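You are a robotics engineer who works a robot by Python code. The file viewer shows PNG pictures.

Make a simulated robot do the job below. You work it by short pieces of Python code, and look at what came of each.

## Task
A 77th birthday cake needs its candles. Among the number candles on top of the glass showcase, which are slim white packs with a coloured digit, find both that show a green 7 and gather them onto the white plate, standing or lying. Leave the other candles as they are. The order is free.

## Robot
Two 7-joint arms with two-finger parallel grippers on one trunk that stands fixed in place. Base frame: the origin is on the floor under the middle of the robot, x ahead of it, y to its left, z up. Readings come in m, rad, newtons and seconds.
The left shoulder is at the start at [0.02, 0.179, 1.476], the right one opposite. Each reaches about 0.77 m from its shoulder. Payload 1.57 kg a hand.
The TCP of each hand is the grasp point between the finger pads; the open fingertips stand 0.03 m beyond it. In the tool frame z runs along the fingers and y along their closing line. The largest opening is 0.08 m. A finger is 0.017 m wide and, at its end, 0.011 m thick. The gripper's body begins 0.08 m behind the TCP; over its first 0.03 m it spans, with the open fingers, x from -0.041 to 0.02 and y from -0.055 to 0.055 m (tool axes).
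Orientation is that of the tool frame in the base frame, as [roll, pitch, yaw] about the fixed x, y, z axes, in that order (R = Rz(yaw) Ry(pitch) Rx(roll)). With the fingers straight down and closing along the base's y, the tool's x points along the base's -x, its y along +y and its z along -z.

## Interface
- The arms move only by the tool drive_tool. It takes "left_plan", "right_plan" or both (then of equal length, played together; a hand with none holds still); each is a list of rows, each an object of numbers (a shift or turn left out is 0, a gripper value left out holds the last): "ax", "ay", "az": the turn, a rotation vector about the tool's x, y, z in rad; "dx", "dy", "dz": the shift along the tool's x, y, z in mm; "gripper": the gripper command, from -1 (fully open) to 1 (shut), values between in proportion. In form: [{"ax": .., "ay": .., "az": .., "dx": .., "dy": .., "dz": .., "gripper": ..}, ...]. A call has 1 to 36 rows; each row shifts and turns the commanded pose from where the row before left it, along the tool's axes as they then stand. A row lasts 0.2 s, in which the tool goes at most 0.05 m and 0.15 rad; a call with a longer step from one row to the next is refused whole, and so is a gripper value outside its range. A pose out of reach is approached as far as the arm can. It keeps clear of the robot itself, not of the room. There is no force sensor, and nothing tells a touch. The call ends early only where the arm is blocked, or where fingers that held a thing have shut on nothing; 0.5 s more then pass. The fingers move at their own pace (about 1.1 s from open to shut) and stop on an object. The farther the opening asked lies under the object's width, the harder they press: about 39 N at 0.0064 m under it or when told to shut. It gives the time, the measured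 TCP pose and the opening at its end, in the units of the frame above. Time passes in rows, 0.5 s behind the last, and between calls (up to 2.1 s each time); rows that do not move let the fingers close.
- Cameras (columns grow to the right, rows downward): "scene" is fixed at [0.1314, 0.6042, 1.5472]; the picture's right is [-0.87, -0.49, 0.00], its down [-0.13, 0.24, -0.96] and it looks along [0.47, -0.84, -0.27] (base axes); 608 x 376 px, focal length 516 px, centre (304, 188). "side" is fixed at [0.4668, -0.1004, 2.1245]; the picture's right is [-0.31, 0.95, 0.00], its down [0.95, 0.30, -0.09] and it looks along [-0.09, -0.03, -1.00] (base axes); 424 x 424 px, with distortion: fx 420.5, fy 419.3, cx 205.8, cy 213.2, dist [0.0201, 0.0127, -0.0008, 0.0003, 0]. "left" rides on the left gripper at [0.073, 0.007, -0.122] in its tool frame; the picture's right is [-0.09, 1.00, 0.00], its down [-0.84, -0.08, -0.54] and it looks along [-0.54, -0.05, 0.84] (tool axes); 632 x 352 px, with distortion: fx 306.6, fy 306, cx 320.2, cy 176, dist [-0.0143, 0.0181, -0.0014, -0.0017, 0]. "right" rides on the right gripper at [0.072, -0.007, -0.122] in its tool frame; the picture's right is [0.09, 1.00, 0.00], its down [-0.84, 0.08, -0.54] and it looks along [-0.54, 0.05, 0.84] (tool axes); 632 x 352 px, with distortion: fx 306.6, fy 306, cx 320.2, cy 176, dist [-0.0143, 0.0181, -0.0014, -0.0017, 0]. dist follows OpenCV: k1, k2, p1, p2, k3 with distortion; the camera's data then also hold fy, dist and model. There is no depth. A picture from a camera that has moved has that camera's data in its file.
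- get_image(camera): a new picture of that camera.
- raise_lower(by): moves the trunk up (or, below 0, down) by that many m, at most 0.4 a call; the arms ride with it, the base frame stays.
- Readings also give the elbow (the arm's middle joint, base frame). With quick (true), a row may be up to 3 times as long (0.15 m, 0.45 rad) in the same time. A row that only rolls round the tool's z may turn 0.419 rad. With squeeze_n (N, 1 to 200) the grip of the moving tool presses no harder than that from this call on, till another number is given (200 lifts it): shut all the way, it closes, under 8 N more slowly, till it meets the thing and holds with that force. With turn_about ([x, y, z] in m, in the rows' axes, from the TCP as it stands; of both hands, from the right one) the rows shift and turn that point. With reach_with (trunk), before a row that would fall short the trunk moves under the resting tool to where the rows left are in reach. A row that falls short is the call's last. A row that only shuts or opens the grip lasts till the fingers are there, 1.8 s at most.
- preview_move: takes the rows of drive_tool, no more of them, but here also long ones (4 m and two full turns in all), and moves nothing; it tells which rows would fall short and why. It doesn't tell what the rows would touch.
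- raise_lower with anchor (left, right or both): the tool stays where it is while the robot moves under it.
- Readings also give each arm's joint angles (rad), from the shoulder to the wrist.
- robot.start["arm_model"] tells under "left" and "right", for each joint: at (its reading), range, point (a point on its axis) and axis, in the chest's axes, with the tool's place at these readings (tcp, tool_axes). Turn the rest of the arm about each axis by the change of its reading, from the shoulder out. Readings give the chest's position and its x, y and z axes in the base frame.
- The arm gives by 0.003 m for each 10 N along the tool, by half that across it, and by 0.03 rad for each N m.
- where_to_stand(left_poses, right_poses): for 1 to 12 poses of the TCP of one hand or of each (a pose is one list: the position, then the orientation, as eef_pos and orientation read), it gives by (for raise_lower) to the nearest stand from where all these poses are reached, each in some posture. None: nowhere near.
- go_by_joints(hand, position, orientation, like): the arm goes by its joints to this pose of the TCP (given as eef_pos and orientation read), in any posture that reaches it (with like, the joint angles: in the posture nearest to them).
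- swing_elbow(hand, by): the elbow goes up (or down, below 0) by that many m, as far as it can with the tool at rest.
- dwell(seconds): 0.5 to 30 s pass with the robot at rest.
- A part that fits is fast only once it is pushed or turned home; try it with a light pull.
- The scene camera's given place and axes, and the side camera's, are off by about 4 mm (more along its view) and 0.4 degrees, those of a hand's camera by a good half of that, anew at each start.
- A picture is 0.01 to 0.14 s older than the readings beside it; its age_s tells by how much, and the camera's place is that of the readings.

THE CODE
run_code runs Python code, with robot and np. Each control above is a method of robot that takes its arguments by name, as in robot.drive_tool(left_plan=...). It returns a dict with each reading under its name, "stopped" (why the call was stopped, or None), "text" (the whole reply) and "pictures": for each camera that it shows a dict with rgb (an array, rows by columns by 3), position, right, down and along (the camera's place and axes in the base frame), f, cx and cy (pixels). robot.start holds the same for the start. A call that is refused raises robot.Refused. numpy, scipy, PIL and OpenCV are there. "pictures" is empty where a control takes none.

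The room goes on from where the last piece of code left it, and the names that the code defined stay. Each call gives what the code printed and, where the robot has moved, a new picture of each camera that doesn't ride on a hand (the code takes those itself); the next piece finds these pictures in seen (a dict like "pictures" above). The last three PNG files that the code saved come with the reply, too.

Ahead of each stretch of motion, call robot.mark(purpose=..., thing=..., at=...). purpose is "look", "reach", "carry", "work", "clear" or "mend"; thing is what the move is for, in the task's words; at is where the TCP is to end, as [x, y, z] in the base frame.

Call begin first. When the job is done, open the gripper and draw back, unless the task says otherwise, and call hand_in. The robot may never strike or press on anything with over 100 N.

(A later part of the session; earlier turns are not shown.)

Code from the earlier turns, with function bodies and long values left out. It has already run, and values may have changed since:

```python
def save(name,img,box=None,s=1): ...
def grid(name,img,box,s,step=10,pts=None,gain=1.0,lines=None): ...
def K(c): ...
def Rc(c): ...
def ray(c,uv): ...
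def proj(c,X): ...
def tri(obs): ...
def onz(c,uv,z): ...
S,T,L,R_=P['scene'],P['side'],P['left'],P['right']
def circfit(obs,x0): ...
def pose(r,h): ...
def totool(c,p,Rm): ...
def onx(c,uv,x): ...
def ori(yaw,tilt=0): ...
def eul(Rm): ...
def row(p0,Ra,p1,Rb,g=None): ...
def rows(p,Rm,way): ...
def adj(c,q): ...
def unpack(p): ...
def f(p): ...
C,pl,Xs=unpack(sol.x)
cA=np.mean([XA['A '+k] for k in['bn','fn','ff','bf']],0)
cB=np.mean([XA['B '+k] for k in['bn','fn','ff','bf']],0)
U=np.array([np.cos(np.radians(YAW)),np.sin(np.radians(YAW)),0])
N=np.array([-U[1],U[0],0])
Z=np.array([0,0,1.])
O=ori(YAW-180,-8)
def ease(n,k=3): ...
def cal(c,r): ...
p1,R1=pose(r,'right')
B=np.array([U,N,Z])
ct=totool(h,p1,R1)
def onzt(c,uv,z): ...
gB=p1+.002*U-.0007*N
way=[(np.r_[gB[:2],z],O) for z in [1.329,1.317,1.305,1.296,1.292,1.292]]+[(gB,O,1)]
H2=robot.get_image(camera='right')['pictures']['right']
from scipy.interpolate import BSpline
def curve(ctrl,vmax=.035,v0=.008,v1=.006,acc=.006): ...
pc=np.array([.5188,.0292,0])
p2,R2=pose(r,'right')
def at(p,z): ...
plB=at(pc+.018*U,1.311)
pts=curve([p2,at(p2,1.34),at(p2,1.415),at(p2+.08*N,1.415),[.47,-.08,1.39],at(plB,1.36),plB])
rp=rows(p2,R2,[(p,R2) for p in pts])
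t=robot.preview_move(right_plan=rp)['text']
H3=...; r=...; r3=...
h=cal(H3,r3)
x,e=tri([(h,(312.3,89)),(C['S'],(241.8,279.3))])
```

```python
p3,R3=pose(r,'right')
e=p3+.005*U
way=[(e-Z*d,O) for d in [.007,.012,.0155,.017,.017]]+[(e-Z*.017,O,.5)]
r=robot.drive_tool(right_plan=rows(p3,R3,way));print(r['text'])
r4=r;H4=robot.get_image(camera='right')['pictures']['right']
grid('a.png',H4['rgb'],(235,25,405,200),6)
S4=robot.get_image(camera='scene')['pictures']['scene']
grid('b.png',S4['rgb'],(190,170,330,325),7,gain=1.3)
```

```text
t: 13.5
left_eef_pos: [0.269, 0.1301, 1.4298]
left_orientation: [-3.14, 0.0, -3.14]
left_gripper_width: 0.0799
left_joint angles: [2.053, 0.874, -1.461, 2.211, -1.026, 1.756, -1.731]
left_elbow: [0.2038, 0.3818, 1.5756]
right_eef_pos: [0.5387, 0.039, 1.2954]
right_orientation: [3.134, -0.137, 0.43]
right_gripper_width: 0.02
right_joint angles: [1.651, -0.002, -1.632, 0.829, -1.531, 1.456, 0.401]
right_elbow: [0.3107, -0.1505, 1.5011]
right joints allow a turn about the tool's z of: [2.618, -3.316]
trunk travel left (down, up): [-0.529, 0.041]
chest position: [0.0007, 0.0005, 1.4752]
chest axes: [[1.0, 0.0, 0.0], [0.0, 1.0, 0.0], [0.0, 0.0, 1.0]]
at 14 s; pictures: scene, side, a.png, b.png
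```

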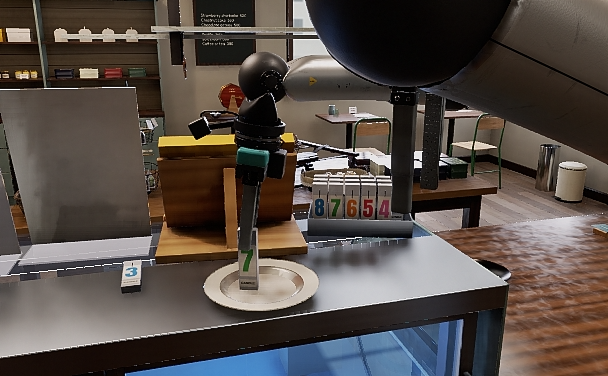

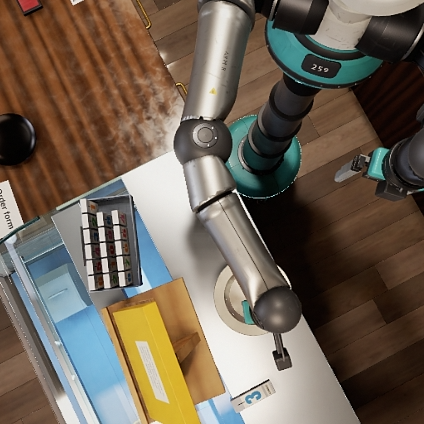

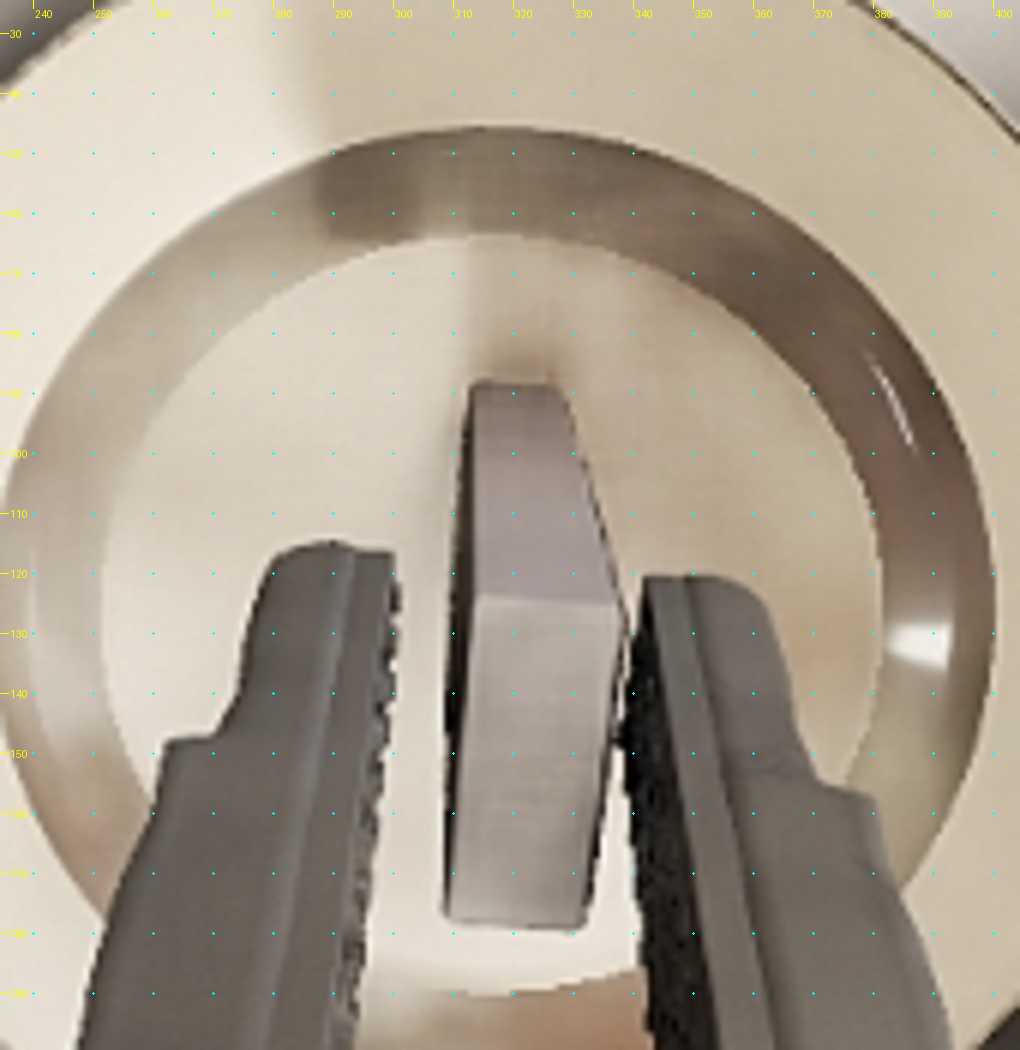

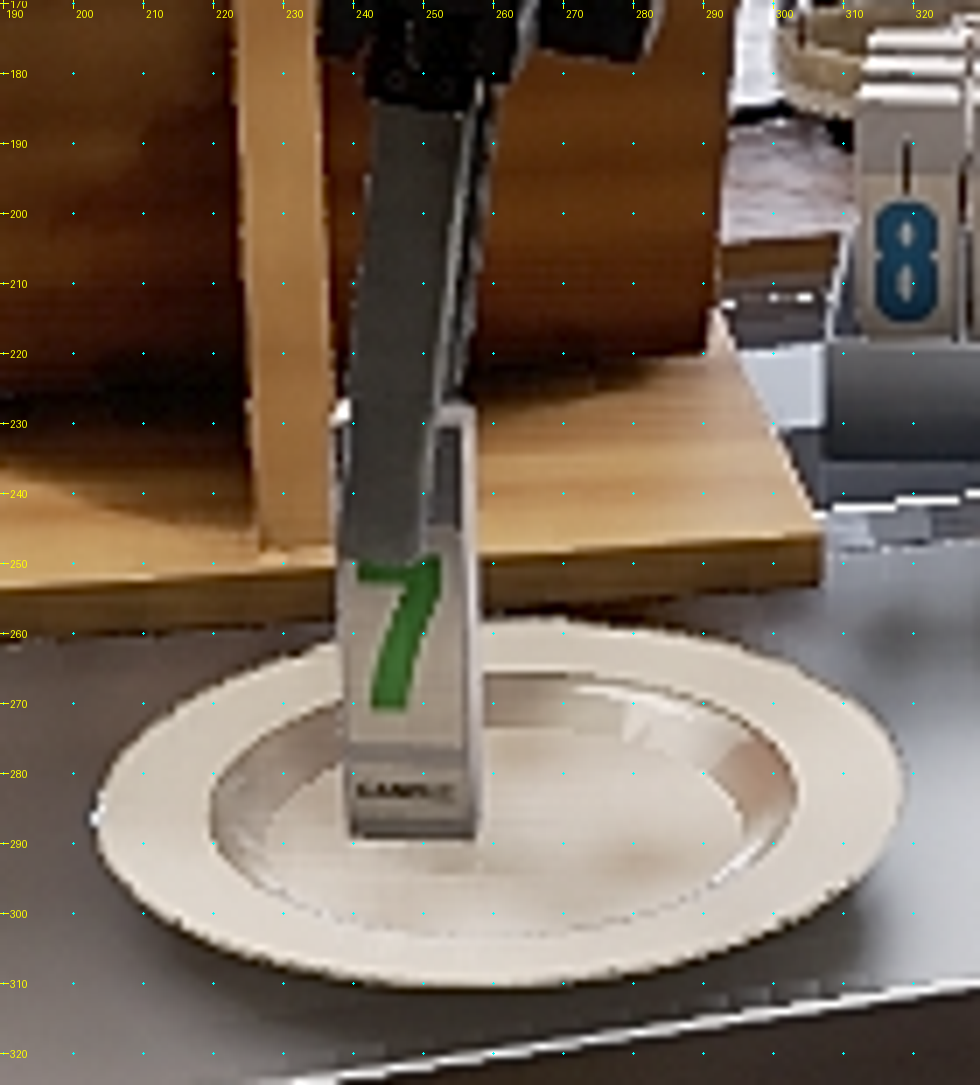

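```python
p4,R4=pose(r,'right')
preA=at(cA+(p2-cB),1.337)
pts=curve([p4,at(p4,1.315),at(p4,1.385),[.47,-.11,1.385],at(preA,1.38),preA],v0=.005)
print(pts)
way=[(p,O,.25 if i<7 else .5) for i,p in enumerate(pts)]
rp=rows(p4,R4,way)
t=robot.preview_move(right_plan=rp)['text'];print(t)
if 'short' not in t:
    robot.mark(purpose='reach',thing='green 7 candle in the front row',at=[float(v) for v in at(preA,1.292)])
    r=robot.drive_tool(right_plan=rp);print(r['text'],preA)
    r5=r;H5=robot.get_image(camera='right')['pictures']['right']
    save('a.png',H5['rgb'],None,2)
    grid('b.png',H5['rgb'],(250,20,400,170),7)
```

```text
[[ 0.5387  0.039   1.3002]
 [ 0.5387  0.039   1.3108]
 [ 0.5387  0.039   1.3271]
 [ 0.5387  0.039   1.3492]
 [ 0.5332  0.0271  1.3724]
 [ 0.5199 -0.0017  1.3826]
 [ 0.5059 -0.0322  1.385 ]
 [ 0.4938 -0.0635  1.3849]
 [ 0.4874 -0.0965  1.3846]
 [ 0.488  -0.1301  1.384 ]
 [ 0.4955 -0.1628  1.3831]
 [ 0.5087 -0.1937  1.3817]
 [ 0.5206 -0.2195  1.3766]
 [ 0.5293 -0.2383  1.3668]
 [ 0.534  -0.2484  1.3538]
 [ 0.5354 -0.2514  1.3428]
 [ 0.5355 -0.2518  1.337 ]]
every row is in reach
t: 17.4
left_eef_pos: [0.2694, 0.1299, 1.4298]
left_orientation: [-3.14, 0.0, -3.14]
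left_gripper_width: 0.0799
left_joint angles: [2.053, 0.873, -1.461, 2.21, -1.028, 1.756, -1.733]
left_elbow: [0.2062, 0.3836, 1.5741]
right_eef_pos: [0.5378, -0.2528, 1.3358]
right_orientation: [-3.138, -0.141, 0.44]
right_gripper_width: 0.0193
right_joint angles: [1.716, 0.716, -1.588, 1.131, -1.497, 1.548, -0.021]
right_elbow: [0.2572, -0.3504, 1.5116]
right joints allow a turn about the tool's z of: [2.967, -2.967]
trunk travel left (down, up): [-0.529, 0.041]
chest position: [0.0006, 0.0005, 1.4749]
chest axes: [[1.0, 0.0, 0.0], [0.0, 1.0, 0.0], [0.0, 0.0, 1.0]] [ 0.5355 -0.2518  1.337 ]
at 17 s; pictures: scene, side, a.png, b.png
```

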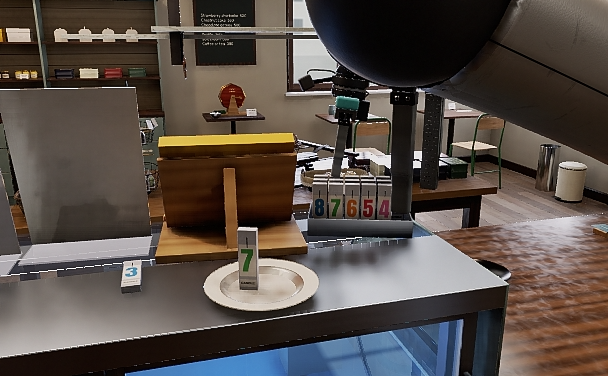

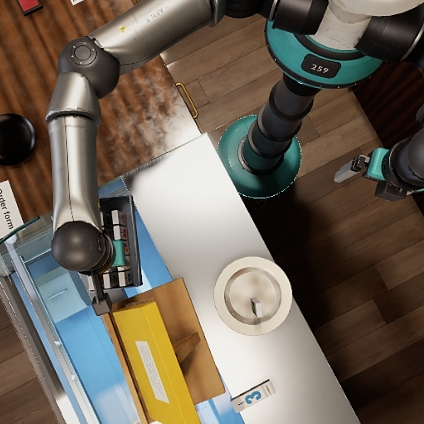

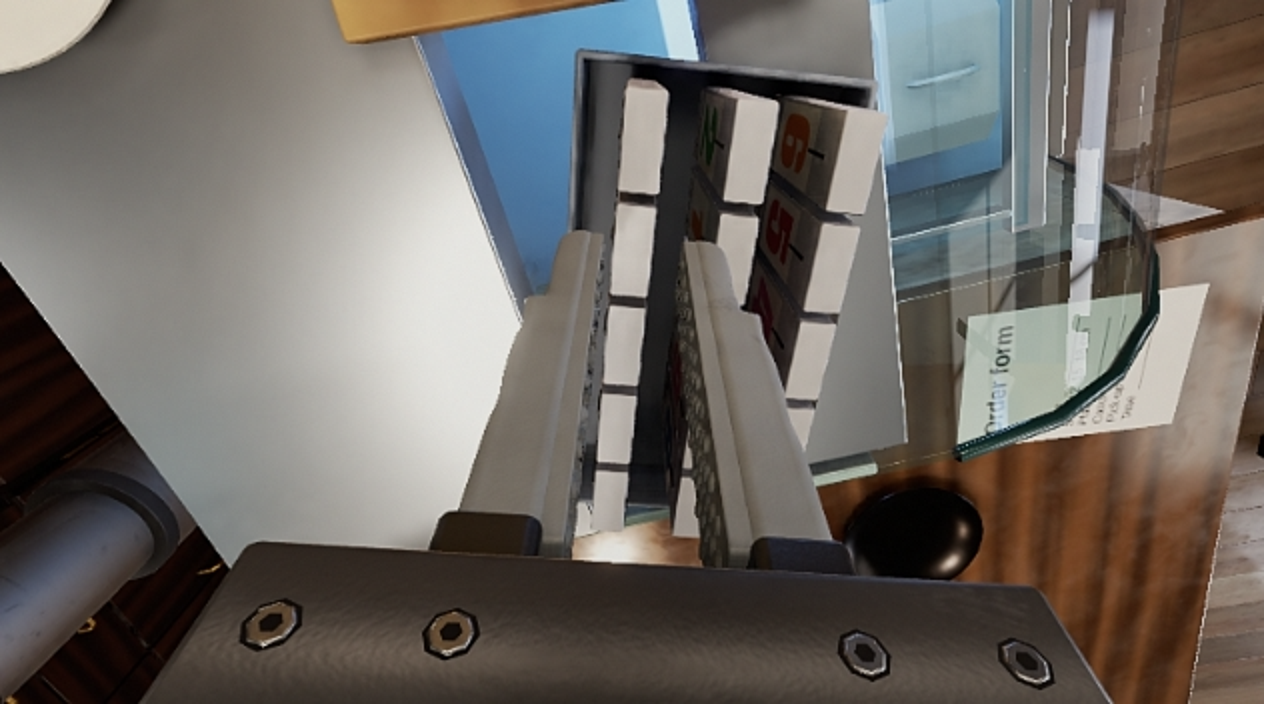

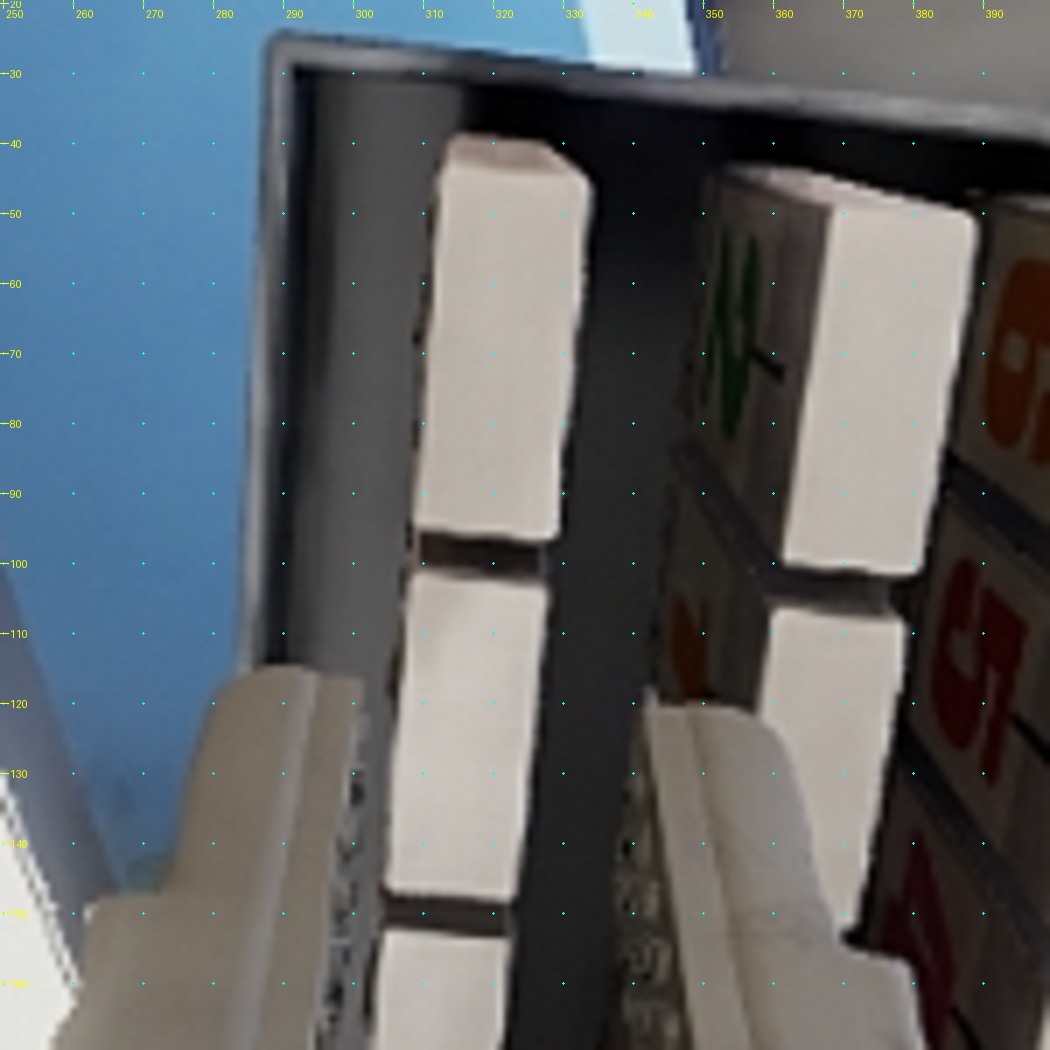

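```python
def fromtool(ct,p,Rm):
    d=dict(ct);d['position']=p+Rm@ct['position']
    for k in['right','down','along']: d[k]=Rm@ct[k]
    return d
p5,R5=pose(r,'right');h=fromtool(ct,p5,R5)
cs=np.array([B@(onz(h,uv,1.289)-p5) for uv in[(308.4,101.3),(328,103),(304.6,146.3),(323.2,148.3)]]);print(cs,B@(onz(h,(359.6,106.3),1.289)-p5))
d=cs.mean(0)[:2]-[.0036,.0016];print(d)
assert np.abs(d).max()<.006
gA=at(p5+d[0]*U+d[1]*N,1.292)
way=[(at(gA,z),O) for z in [1.329,1.317,1.305,1.296,1.292,1.292]]+[(gA,O,1)]
r=robot.drive_tool(right_plan=rows(p5,R5,way),squeeze_n=15);print(r['text'],gA)
r6=r;H6=robot.get_image(camera='right')['pictures']['right']
save('a.png',H6['rgb'],None,2)
```

```text
[[ 0.0169  0.0101 -0.0468]
 [ 0.017  -0.0012 -0.0468]
 [-0.0107  0.0102 -0.0468]
 [-0.0109 -0.0013 -0.0468]] [ 0.0169 -0.0198 -0.0468]
[-0.0005  0.0029]
t: 19.4
left_eef_pos: [0.2703, 0.1293, 1.4298]
left_orientation: [-3.14, 0.0, -3.14]
left_gripper_width: 0.0799
left_joint angles: [2.053, 0.873, -1.459, 2.21, -1.028, 1.756, -1.733]
left_elbow: [0.2062, 0.3836, 1.5741]
right_eef_pos: [0.5369, -0.2489, 1.2915]
right_orientation: [-3.138, -0.14, 0.432]
right_gripper_width: 0.0113
right_joint angles: [1.635, 0.731, -1.604, 1.18, -1.529, 1.459, 0.016]
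right_elbow: [0.2561, -0.3525, 1.4877]
right joints allow a turn about the tool's z of: [2.967, -2.967]
trunk travel left (down, up): [-0.529, 0.041]
chest position: [0.0007, 0.0005, 1.4749]
chest axes: [[1.0, 0.0, 0.0], [0.0, 1.0, 0.0], [0.0, 0.0, 1.0]] [ 0.5361 -0.2504  1.292 ]
at 19 s; pictures: scene, side, a.png
```

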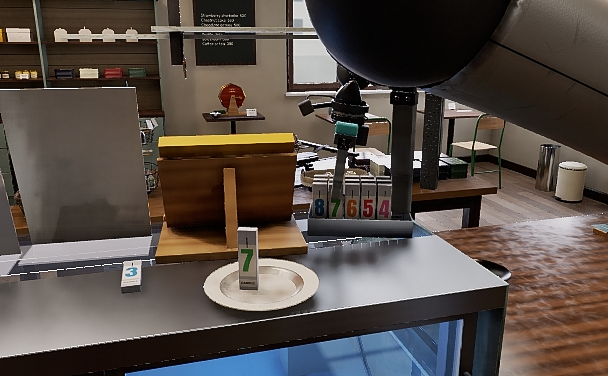

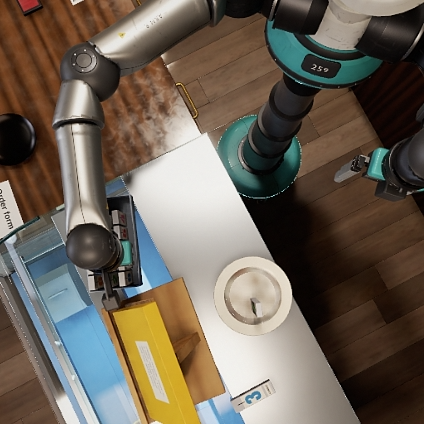

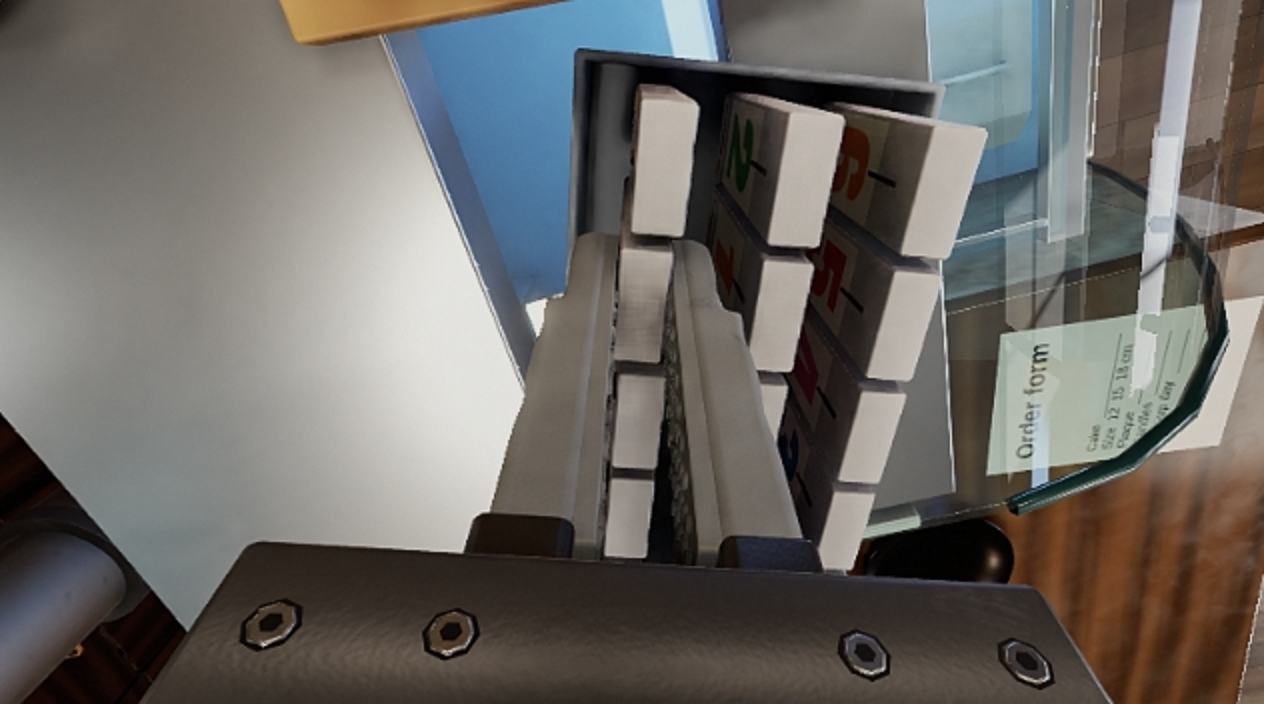

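```python
p6,R6=pose(r,'right')
plA=at(p4-.044*U,1.311)
pts=curve([p6,at(p6,1.34),at(p6,1.41),at(p6+.08*N,1.41),[.485,-.08,1.385],at(plA,1.36),plA],v0=.006,acc=.004,vmax=.03)
print(pts)
rp=rows(p6,R6,[(p,R6) for p in pts])
t=robot.preview_move(right_plan=rp)['text'];print(t)
if 'short' not in t:
    robot.mark(purpose='carry',thing='second green 7 candle to the white plate',at=[float(v) for v in at(plA,1.294)])
    r=robot.drive_tool(right_plan=rp);print(r['text'],plA)
    r7=r;H7=robot.get_image(camera='right')['pictures']['right']
    save('a.png',H7['rgb'],None,2)
    S7=robot.get_image(camera='scene')['pictures']['scene']
    grid('b.png',S7['rgb'],(190,170,330,325),7,gain=1.3)
```

```text
[[ 0.5369 -0.2489  1.2974]
 [ 0.5369 -0.2489  1.3072]
 [ 0.5369 -0.2489  1.3209]
 [ 0.5369 -0.2489  1.3385]
 [ 0.5369 -0.2489  1.3601]
 [ 0.5365 -0.2479  1.3855]
 [ 0.5288 -0.2313  1.4068]
 [ 0.5167 -0.2049  1.4099]
 [ 0.5065 -0.1774  1.4075]
 [ 0.4988 -0.1495  1.4026]
 [ 0.493  -0.1215  1.3958]
 [ 0.4896 -0.0932  1.3885]
 [ 0.489  -0.0647  1.3813]
 [ 0.491  -0.0363  1.3741]
 [ 0.4943 -0.0123  1.3664]
 [ 0.4966  0.0051  1.3541]
 [ 0.498   0.015   1.3396]
 [ 0.4986  0.0191  1.3266]
 [ 0.4987  0.0204  1.3169]
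 [ 0.4988  0.0205  1.311 ]]
every row is in reach
t: 23.7
left_eef_pos: [0.2703, 0.1294, 1.4298]
left_orientation: [-3.14, 0.0, -3.14]
left_gripper_width: 0.0799
left_joint angles: [2.054, 0.871, -1.459, 2.206, -1.025, 1.759, -1.733]
left_elbow: [0.2039, 0.3863, 1.5742]
right_eef_pos: [0.4977, 0.0203, 1.3106]
right_orientation: [-3.138, -0.14, 0.432]
right_gripper_width: 0.011
right_joint angles: [1.698, 0.197, -1.625, 1.23, -1.518, 1.468, 0.602]
right_elbow: [0.3092, -0.206, 1.5084]
right joints allow a turn about the tool's z of: [2.443, -3.491]
trunk travel left (down, up): [-0.529, 0.041]
chest position: [-0.0007, 0.0009, 1.4737]
chest axes: [[1.0, 0.0, 0.0], [0.0, 1.0, 0.0], [0.0, 0.0, 1.0]] [0.4988 0.0205 1.311 ]
at 24 s; pictures: scene, side, a.png, b.png
```

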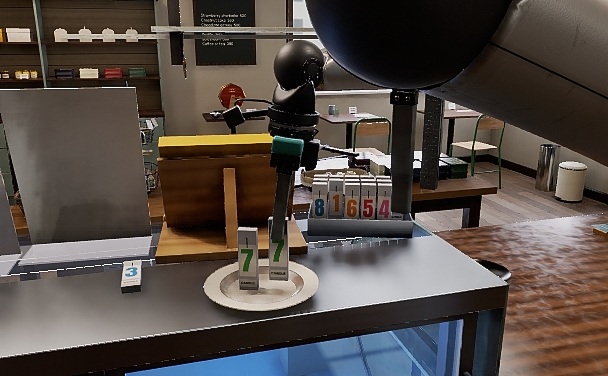

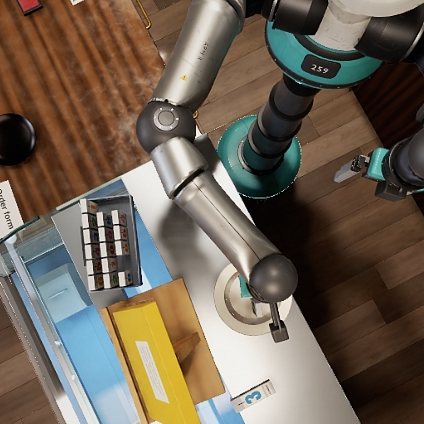

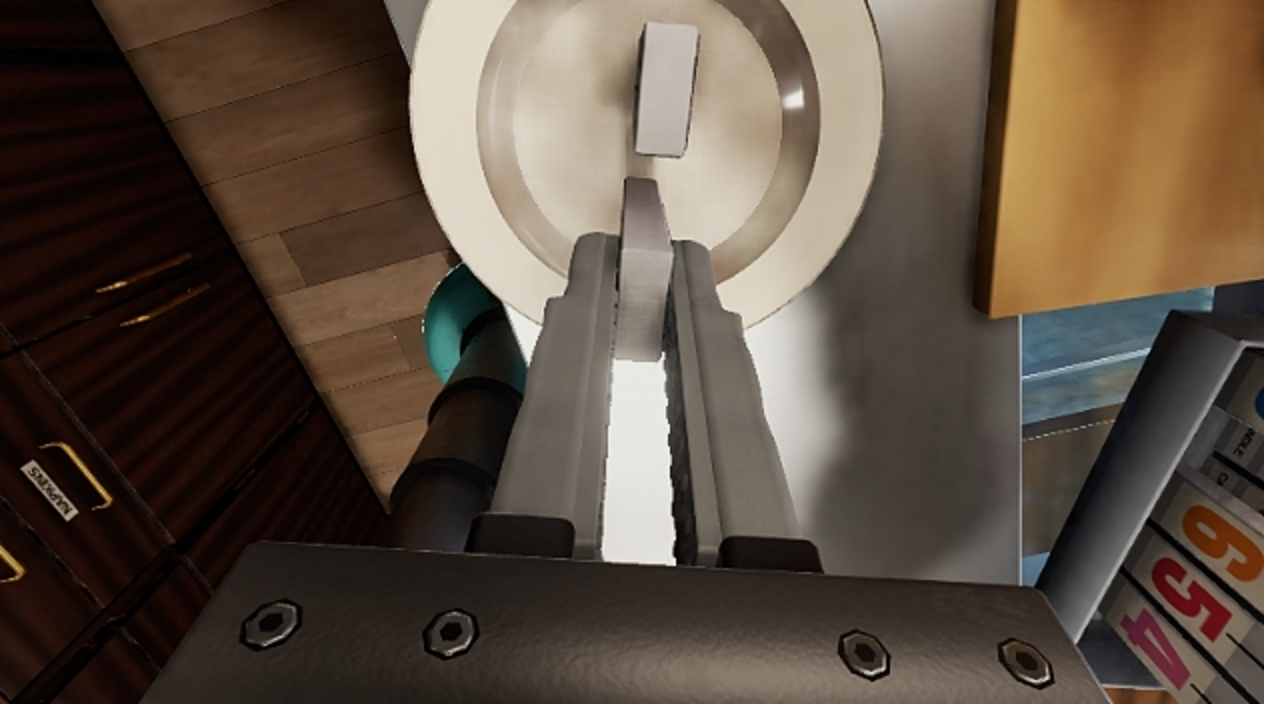

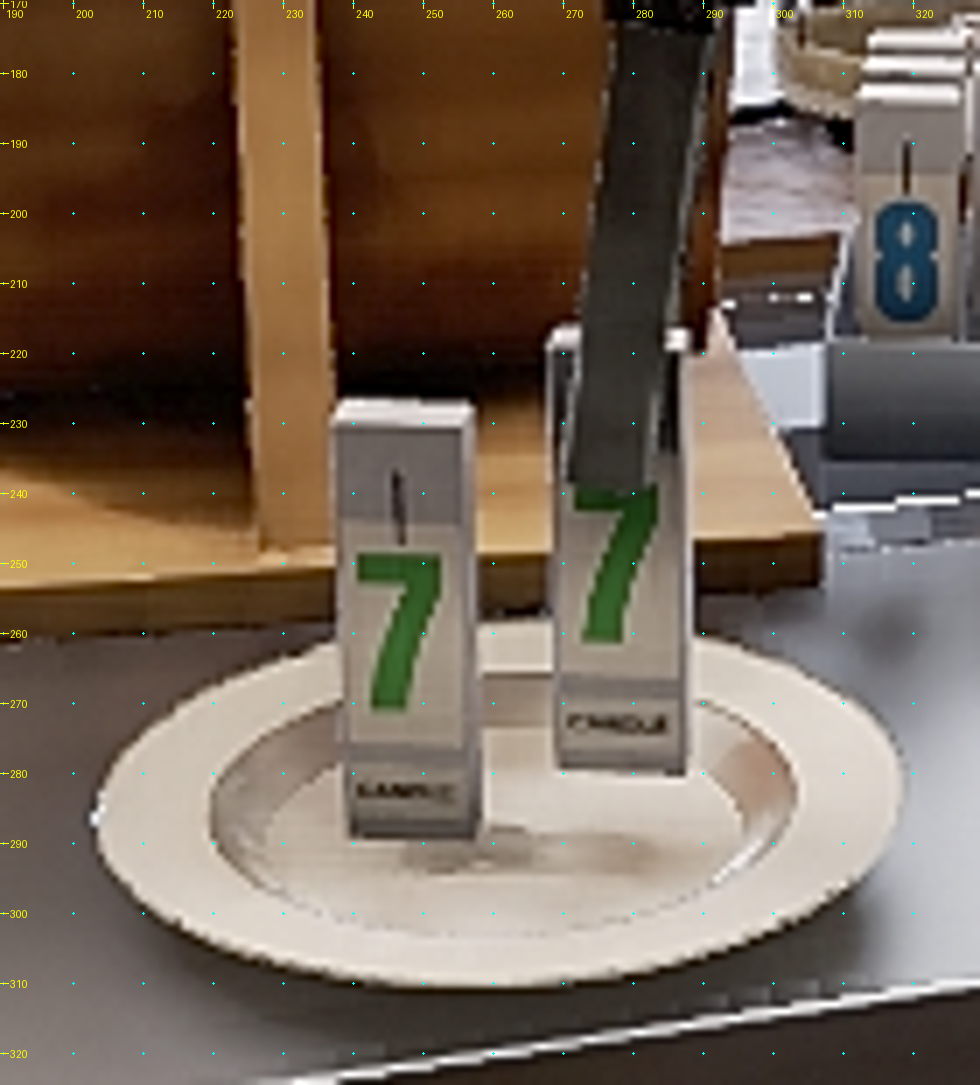

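```python
p7,R7=pose(r,'right')
e=p7+.003*U
way=[(e-Z*d,O) for d in [.007,.012,.015,.0165,.0165]]+[(e-Z*.0165,O,.2)]
r=robot.drive_tool(right_plan=rows(p7,R7,way));print(r['text'])
H8=robot.get_image(camera='right')['pictures']['right']
grid('a.png',H8['rgb'],(235,5,405,200),5)
```

```text
t: 25.2
left_eef_pos: [0.2703, 0.1293, 1.4298]
left_orientation: [-3.14, 0.0, -3.14]
left_gripper_width: 0.0799
left_joint angles: [2.054, 0.871, -1.459, 2.206, -1.025, 1.759, -1.733]
left_elbow: [0.2039, 0.3863, 1.5742]
right_eef_pos: [0.5011, 0.0211, 1.2938]
right_orientation: [3.139, -0.139, 0.432]
right_gripper_width: 0.0323
right_joint angles: [1.672, 0.187, -1.641, 1.211, -1.539, 1.443, 0.597]
right_elbow: [0.3086, -0.2025, 1.5044]
right joints allow a turn about the tool's z of: [2.443, -3.491]
trunk travel left (down, up): [-0.529, 0.041]
chest position: [-0.0006, 0.0009, 1.4737]
chest axes: [[1.0, 0.0, 0.0], [0.0, 1.0, 0.0], [0.0, 0.0, 1.0]]
at 25 s; pictures: scene, side, a.png
```

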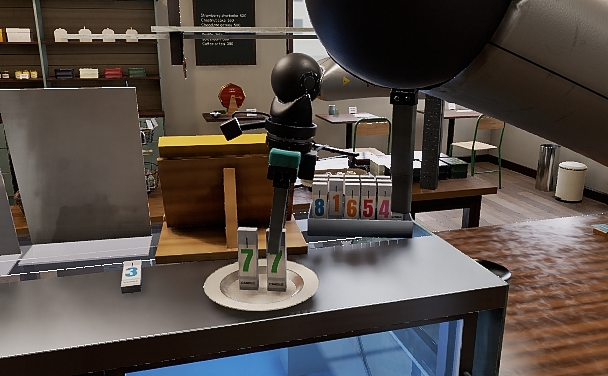

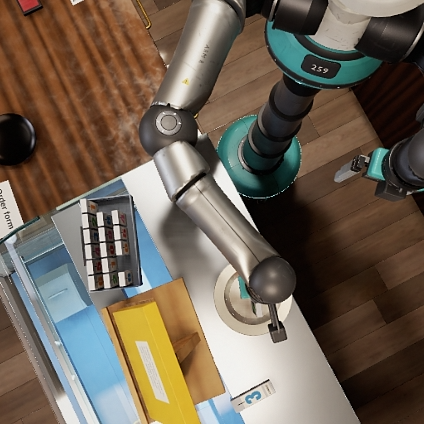

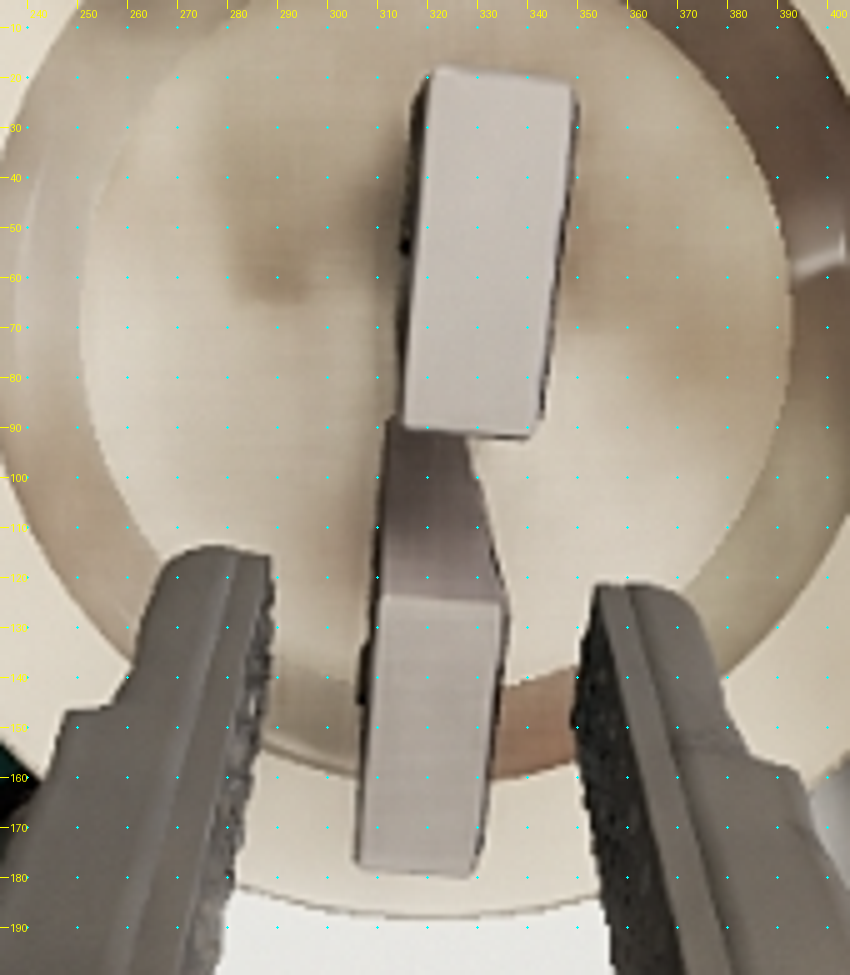

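```python
p8,R8=pose(r,'right')
end=np.array([.40,-.09,1.42])
pts=curve([p8,at(p8,1.32),at(p8,1.40),end],v0=.008)
rp=rows(p8,R8,[(p,R8,-1) for p in pts])
t=robot.preview_move(right_plan=rp)['text'];print(t)
if 'short' not in t:
    robot.mark(purpose='clear',thing='green 7 candles on the white plate',at=[float(v) for v in end])
    r=robot.drive_tool(right_plan=rp);print(r['text'])
    S9=robot.get_image(camera='scene')['pictures']['scene'];T9=robot.get_image(camera='side')['pictures']['side']
    save('a.png',S9['rgb'],(100,120,440,330),3.5)
    save('b.png',np.hstack([T['rgb'][180:310,65:165],T9['rgb'][180:310,65:165]]),None,6)
```

```text
every row is in reach
t: 28.1
left_eef_pos: [0.2704, 0.1295, 1.4298]
left_orientation: [-3.14, 0.0, -3.139]
left_gripper_width: 0.0799
left_joint angles: [2.053, 0.873, -1.459, 2.21, -1.026, 1.758, -1.733]
left_elbow: [0.2039, 0.3863, 1.5742]
right_eef_pos: [0.4006, -0.091, 1.419]
right_orientation: [3.139, -0.139, 0.432]
right_gripper_width: 0.0798
right_joint angles: [1.92, 0.661, -1.499, 1.806, -1.328, 1.677, 0.745]
right_elbow: [0.252, -0.3351, 1.5625]
right joints allow a turn about the tool's z of: [2.269, -3.665]
trunk travel left (down, up): [-0.529, 0.041]
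chest position: [0.0007, -0.0007, 1.4758]
chest axes: [[1.0, 0.0, -0.0001], [0.0, 1.0, -0.0001], [0.0001, 0.0001, 1.0]]
at 28 s; pictures: scene, side, a.png, b.png
```

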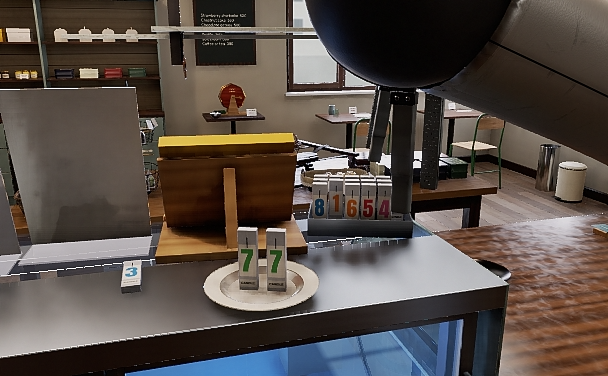

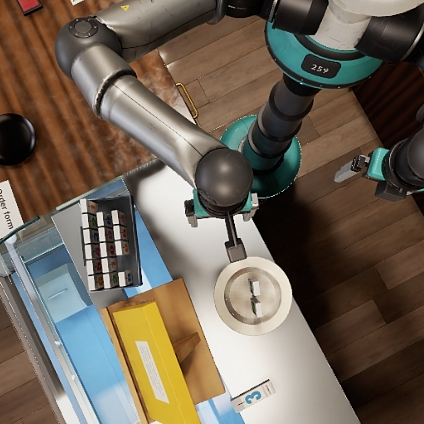

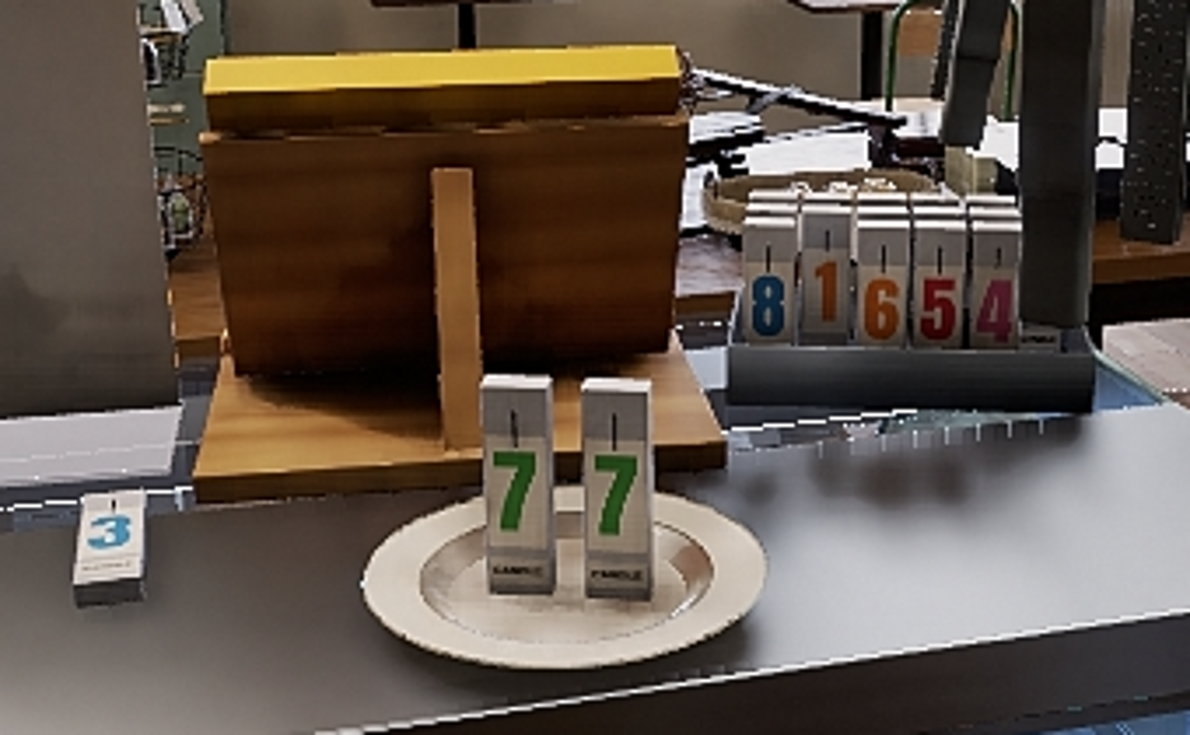

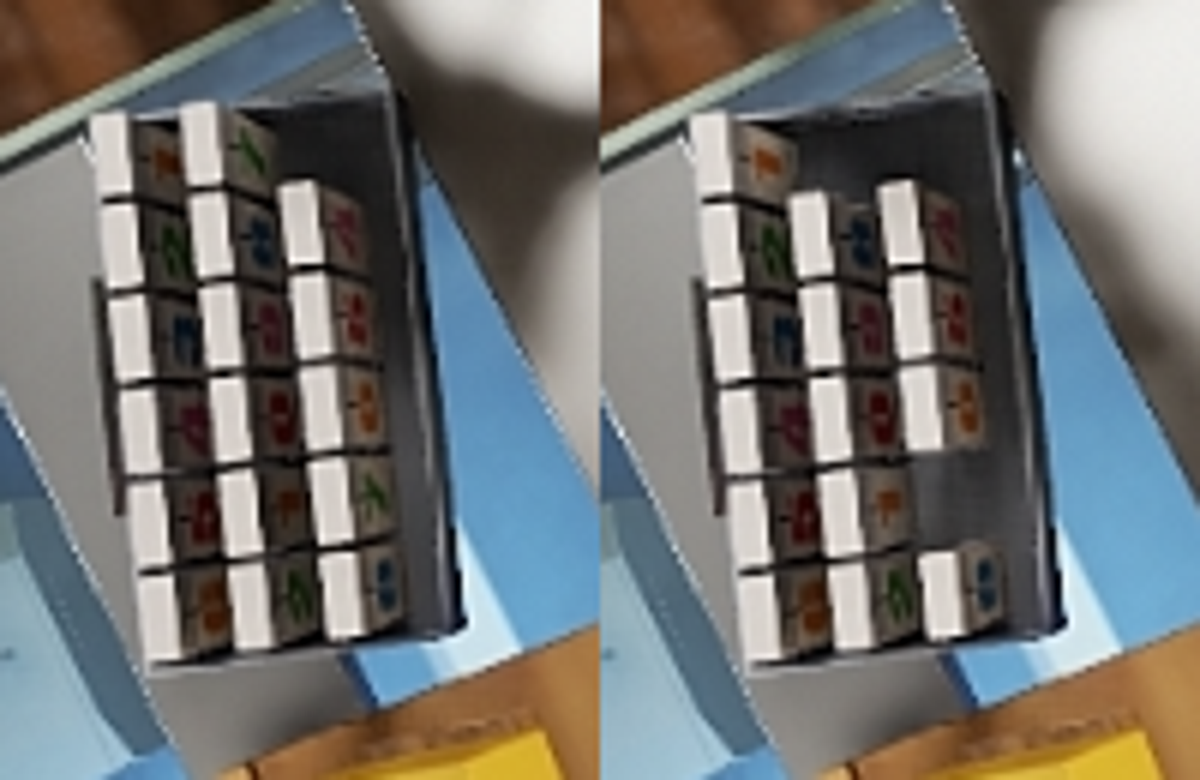

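Request:
hand_in()

```text
Handed in.
```

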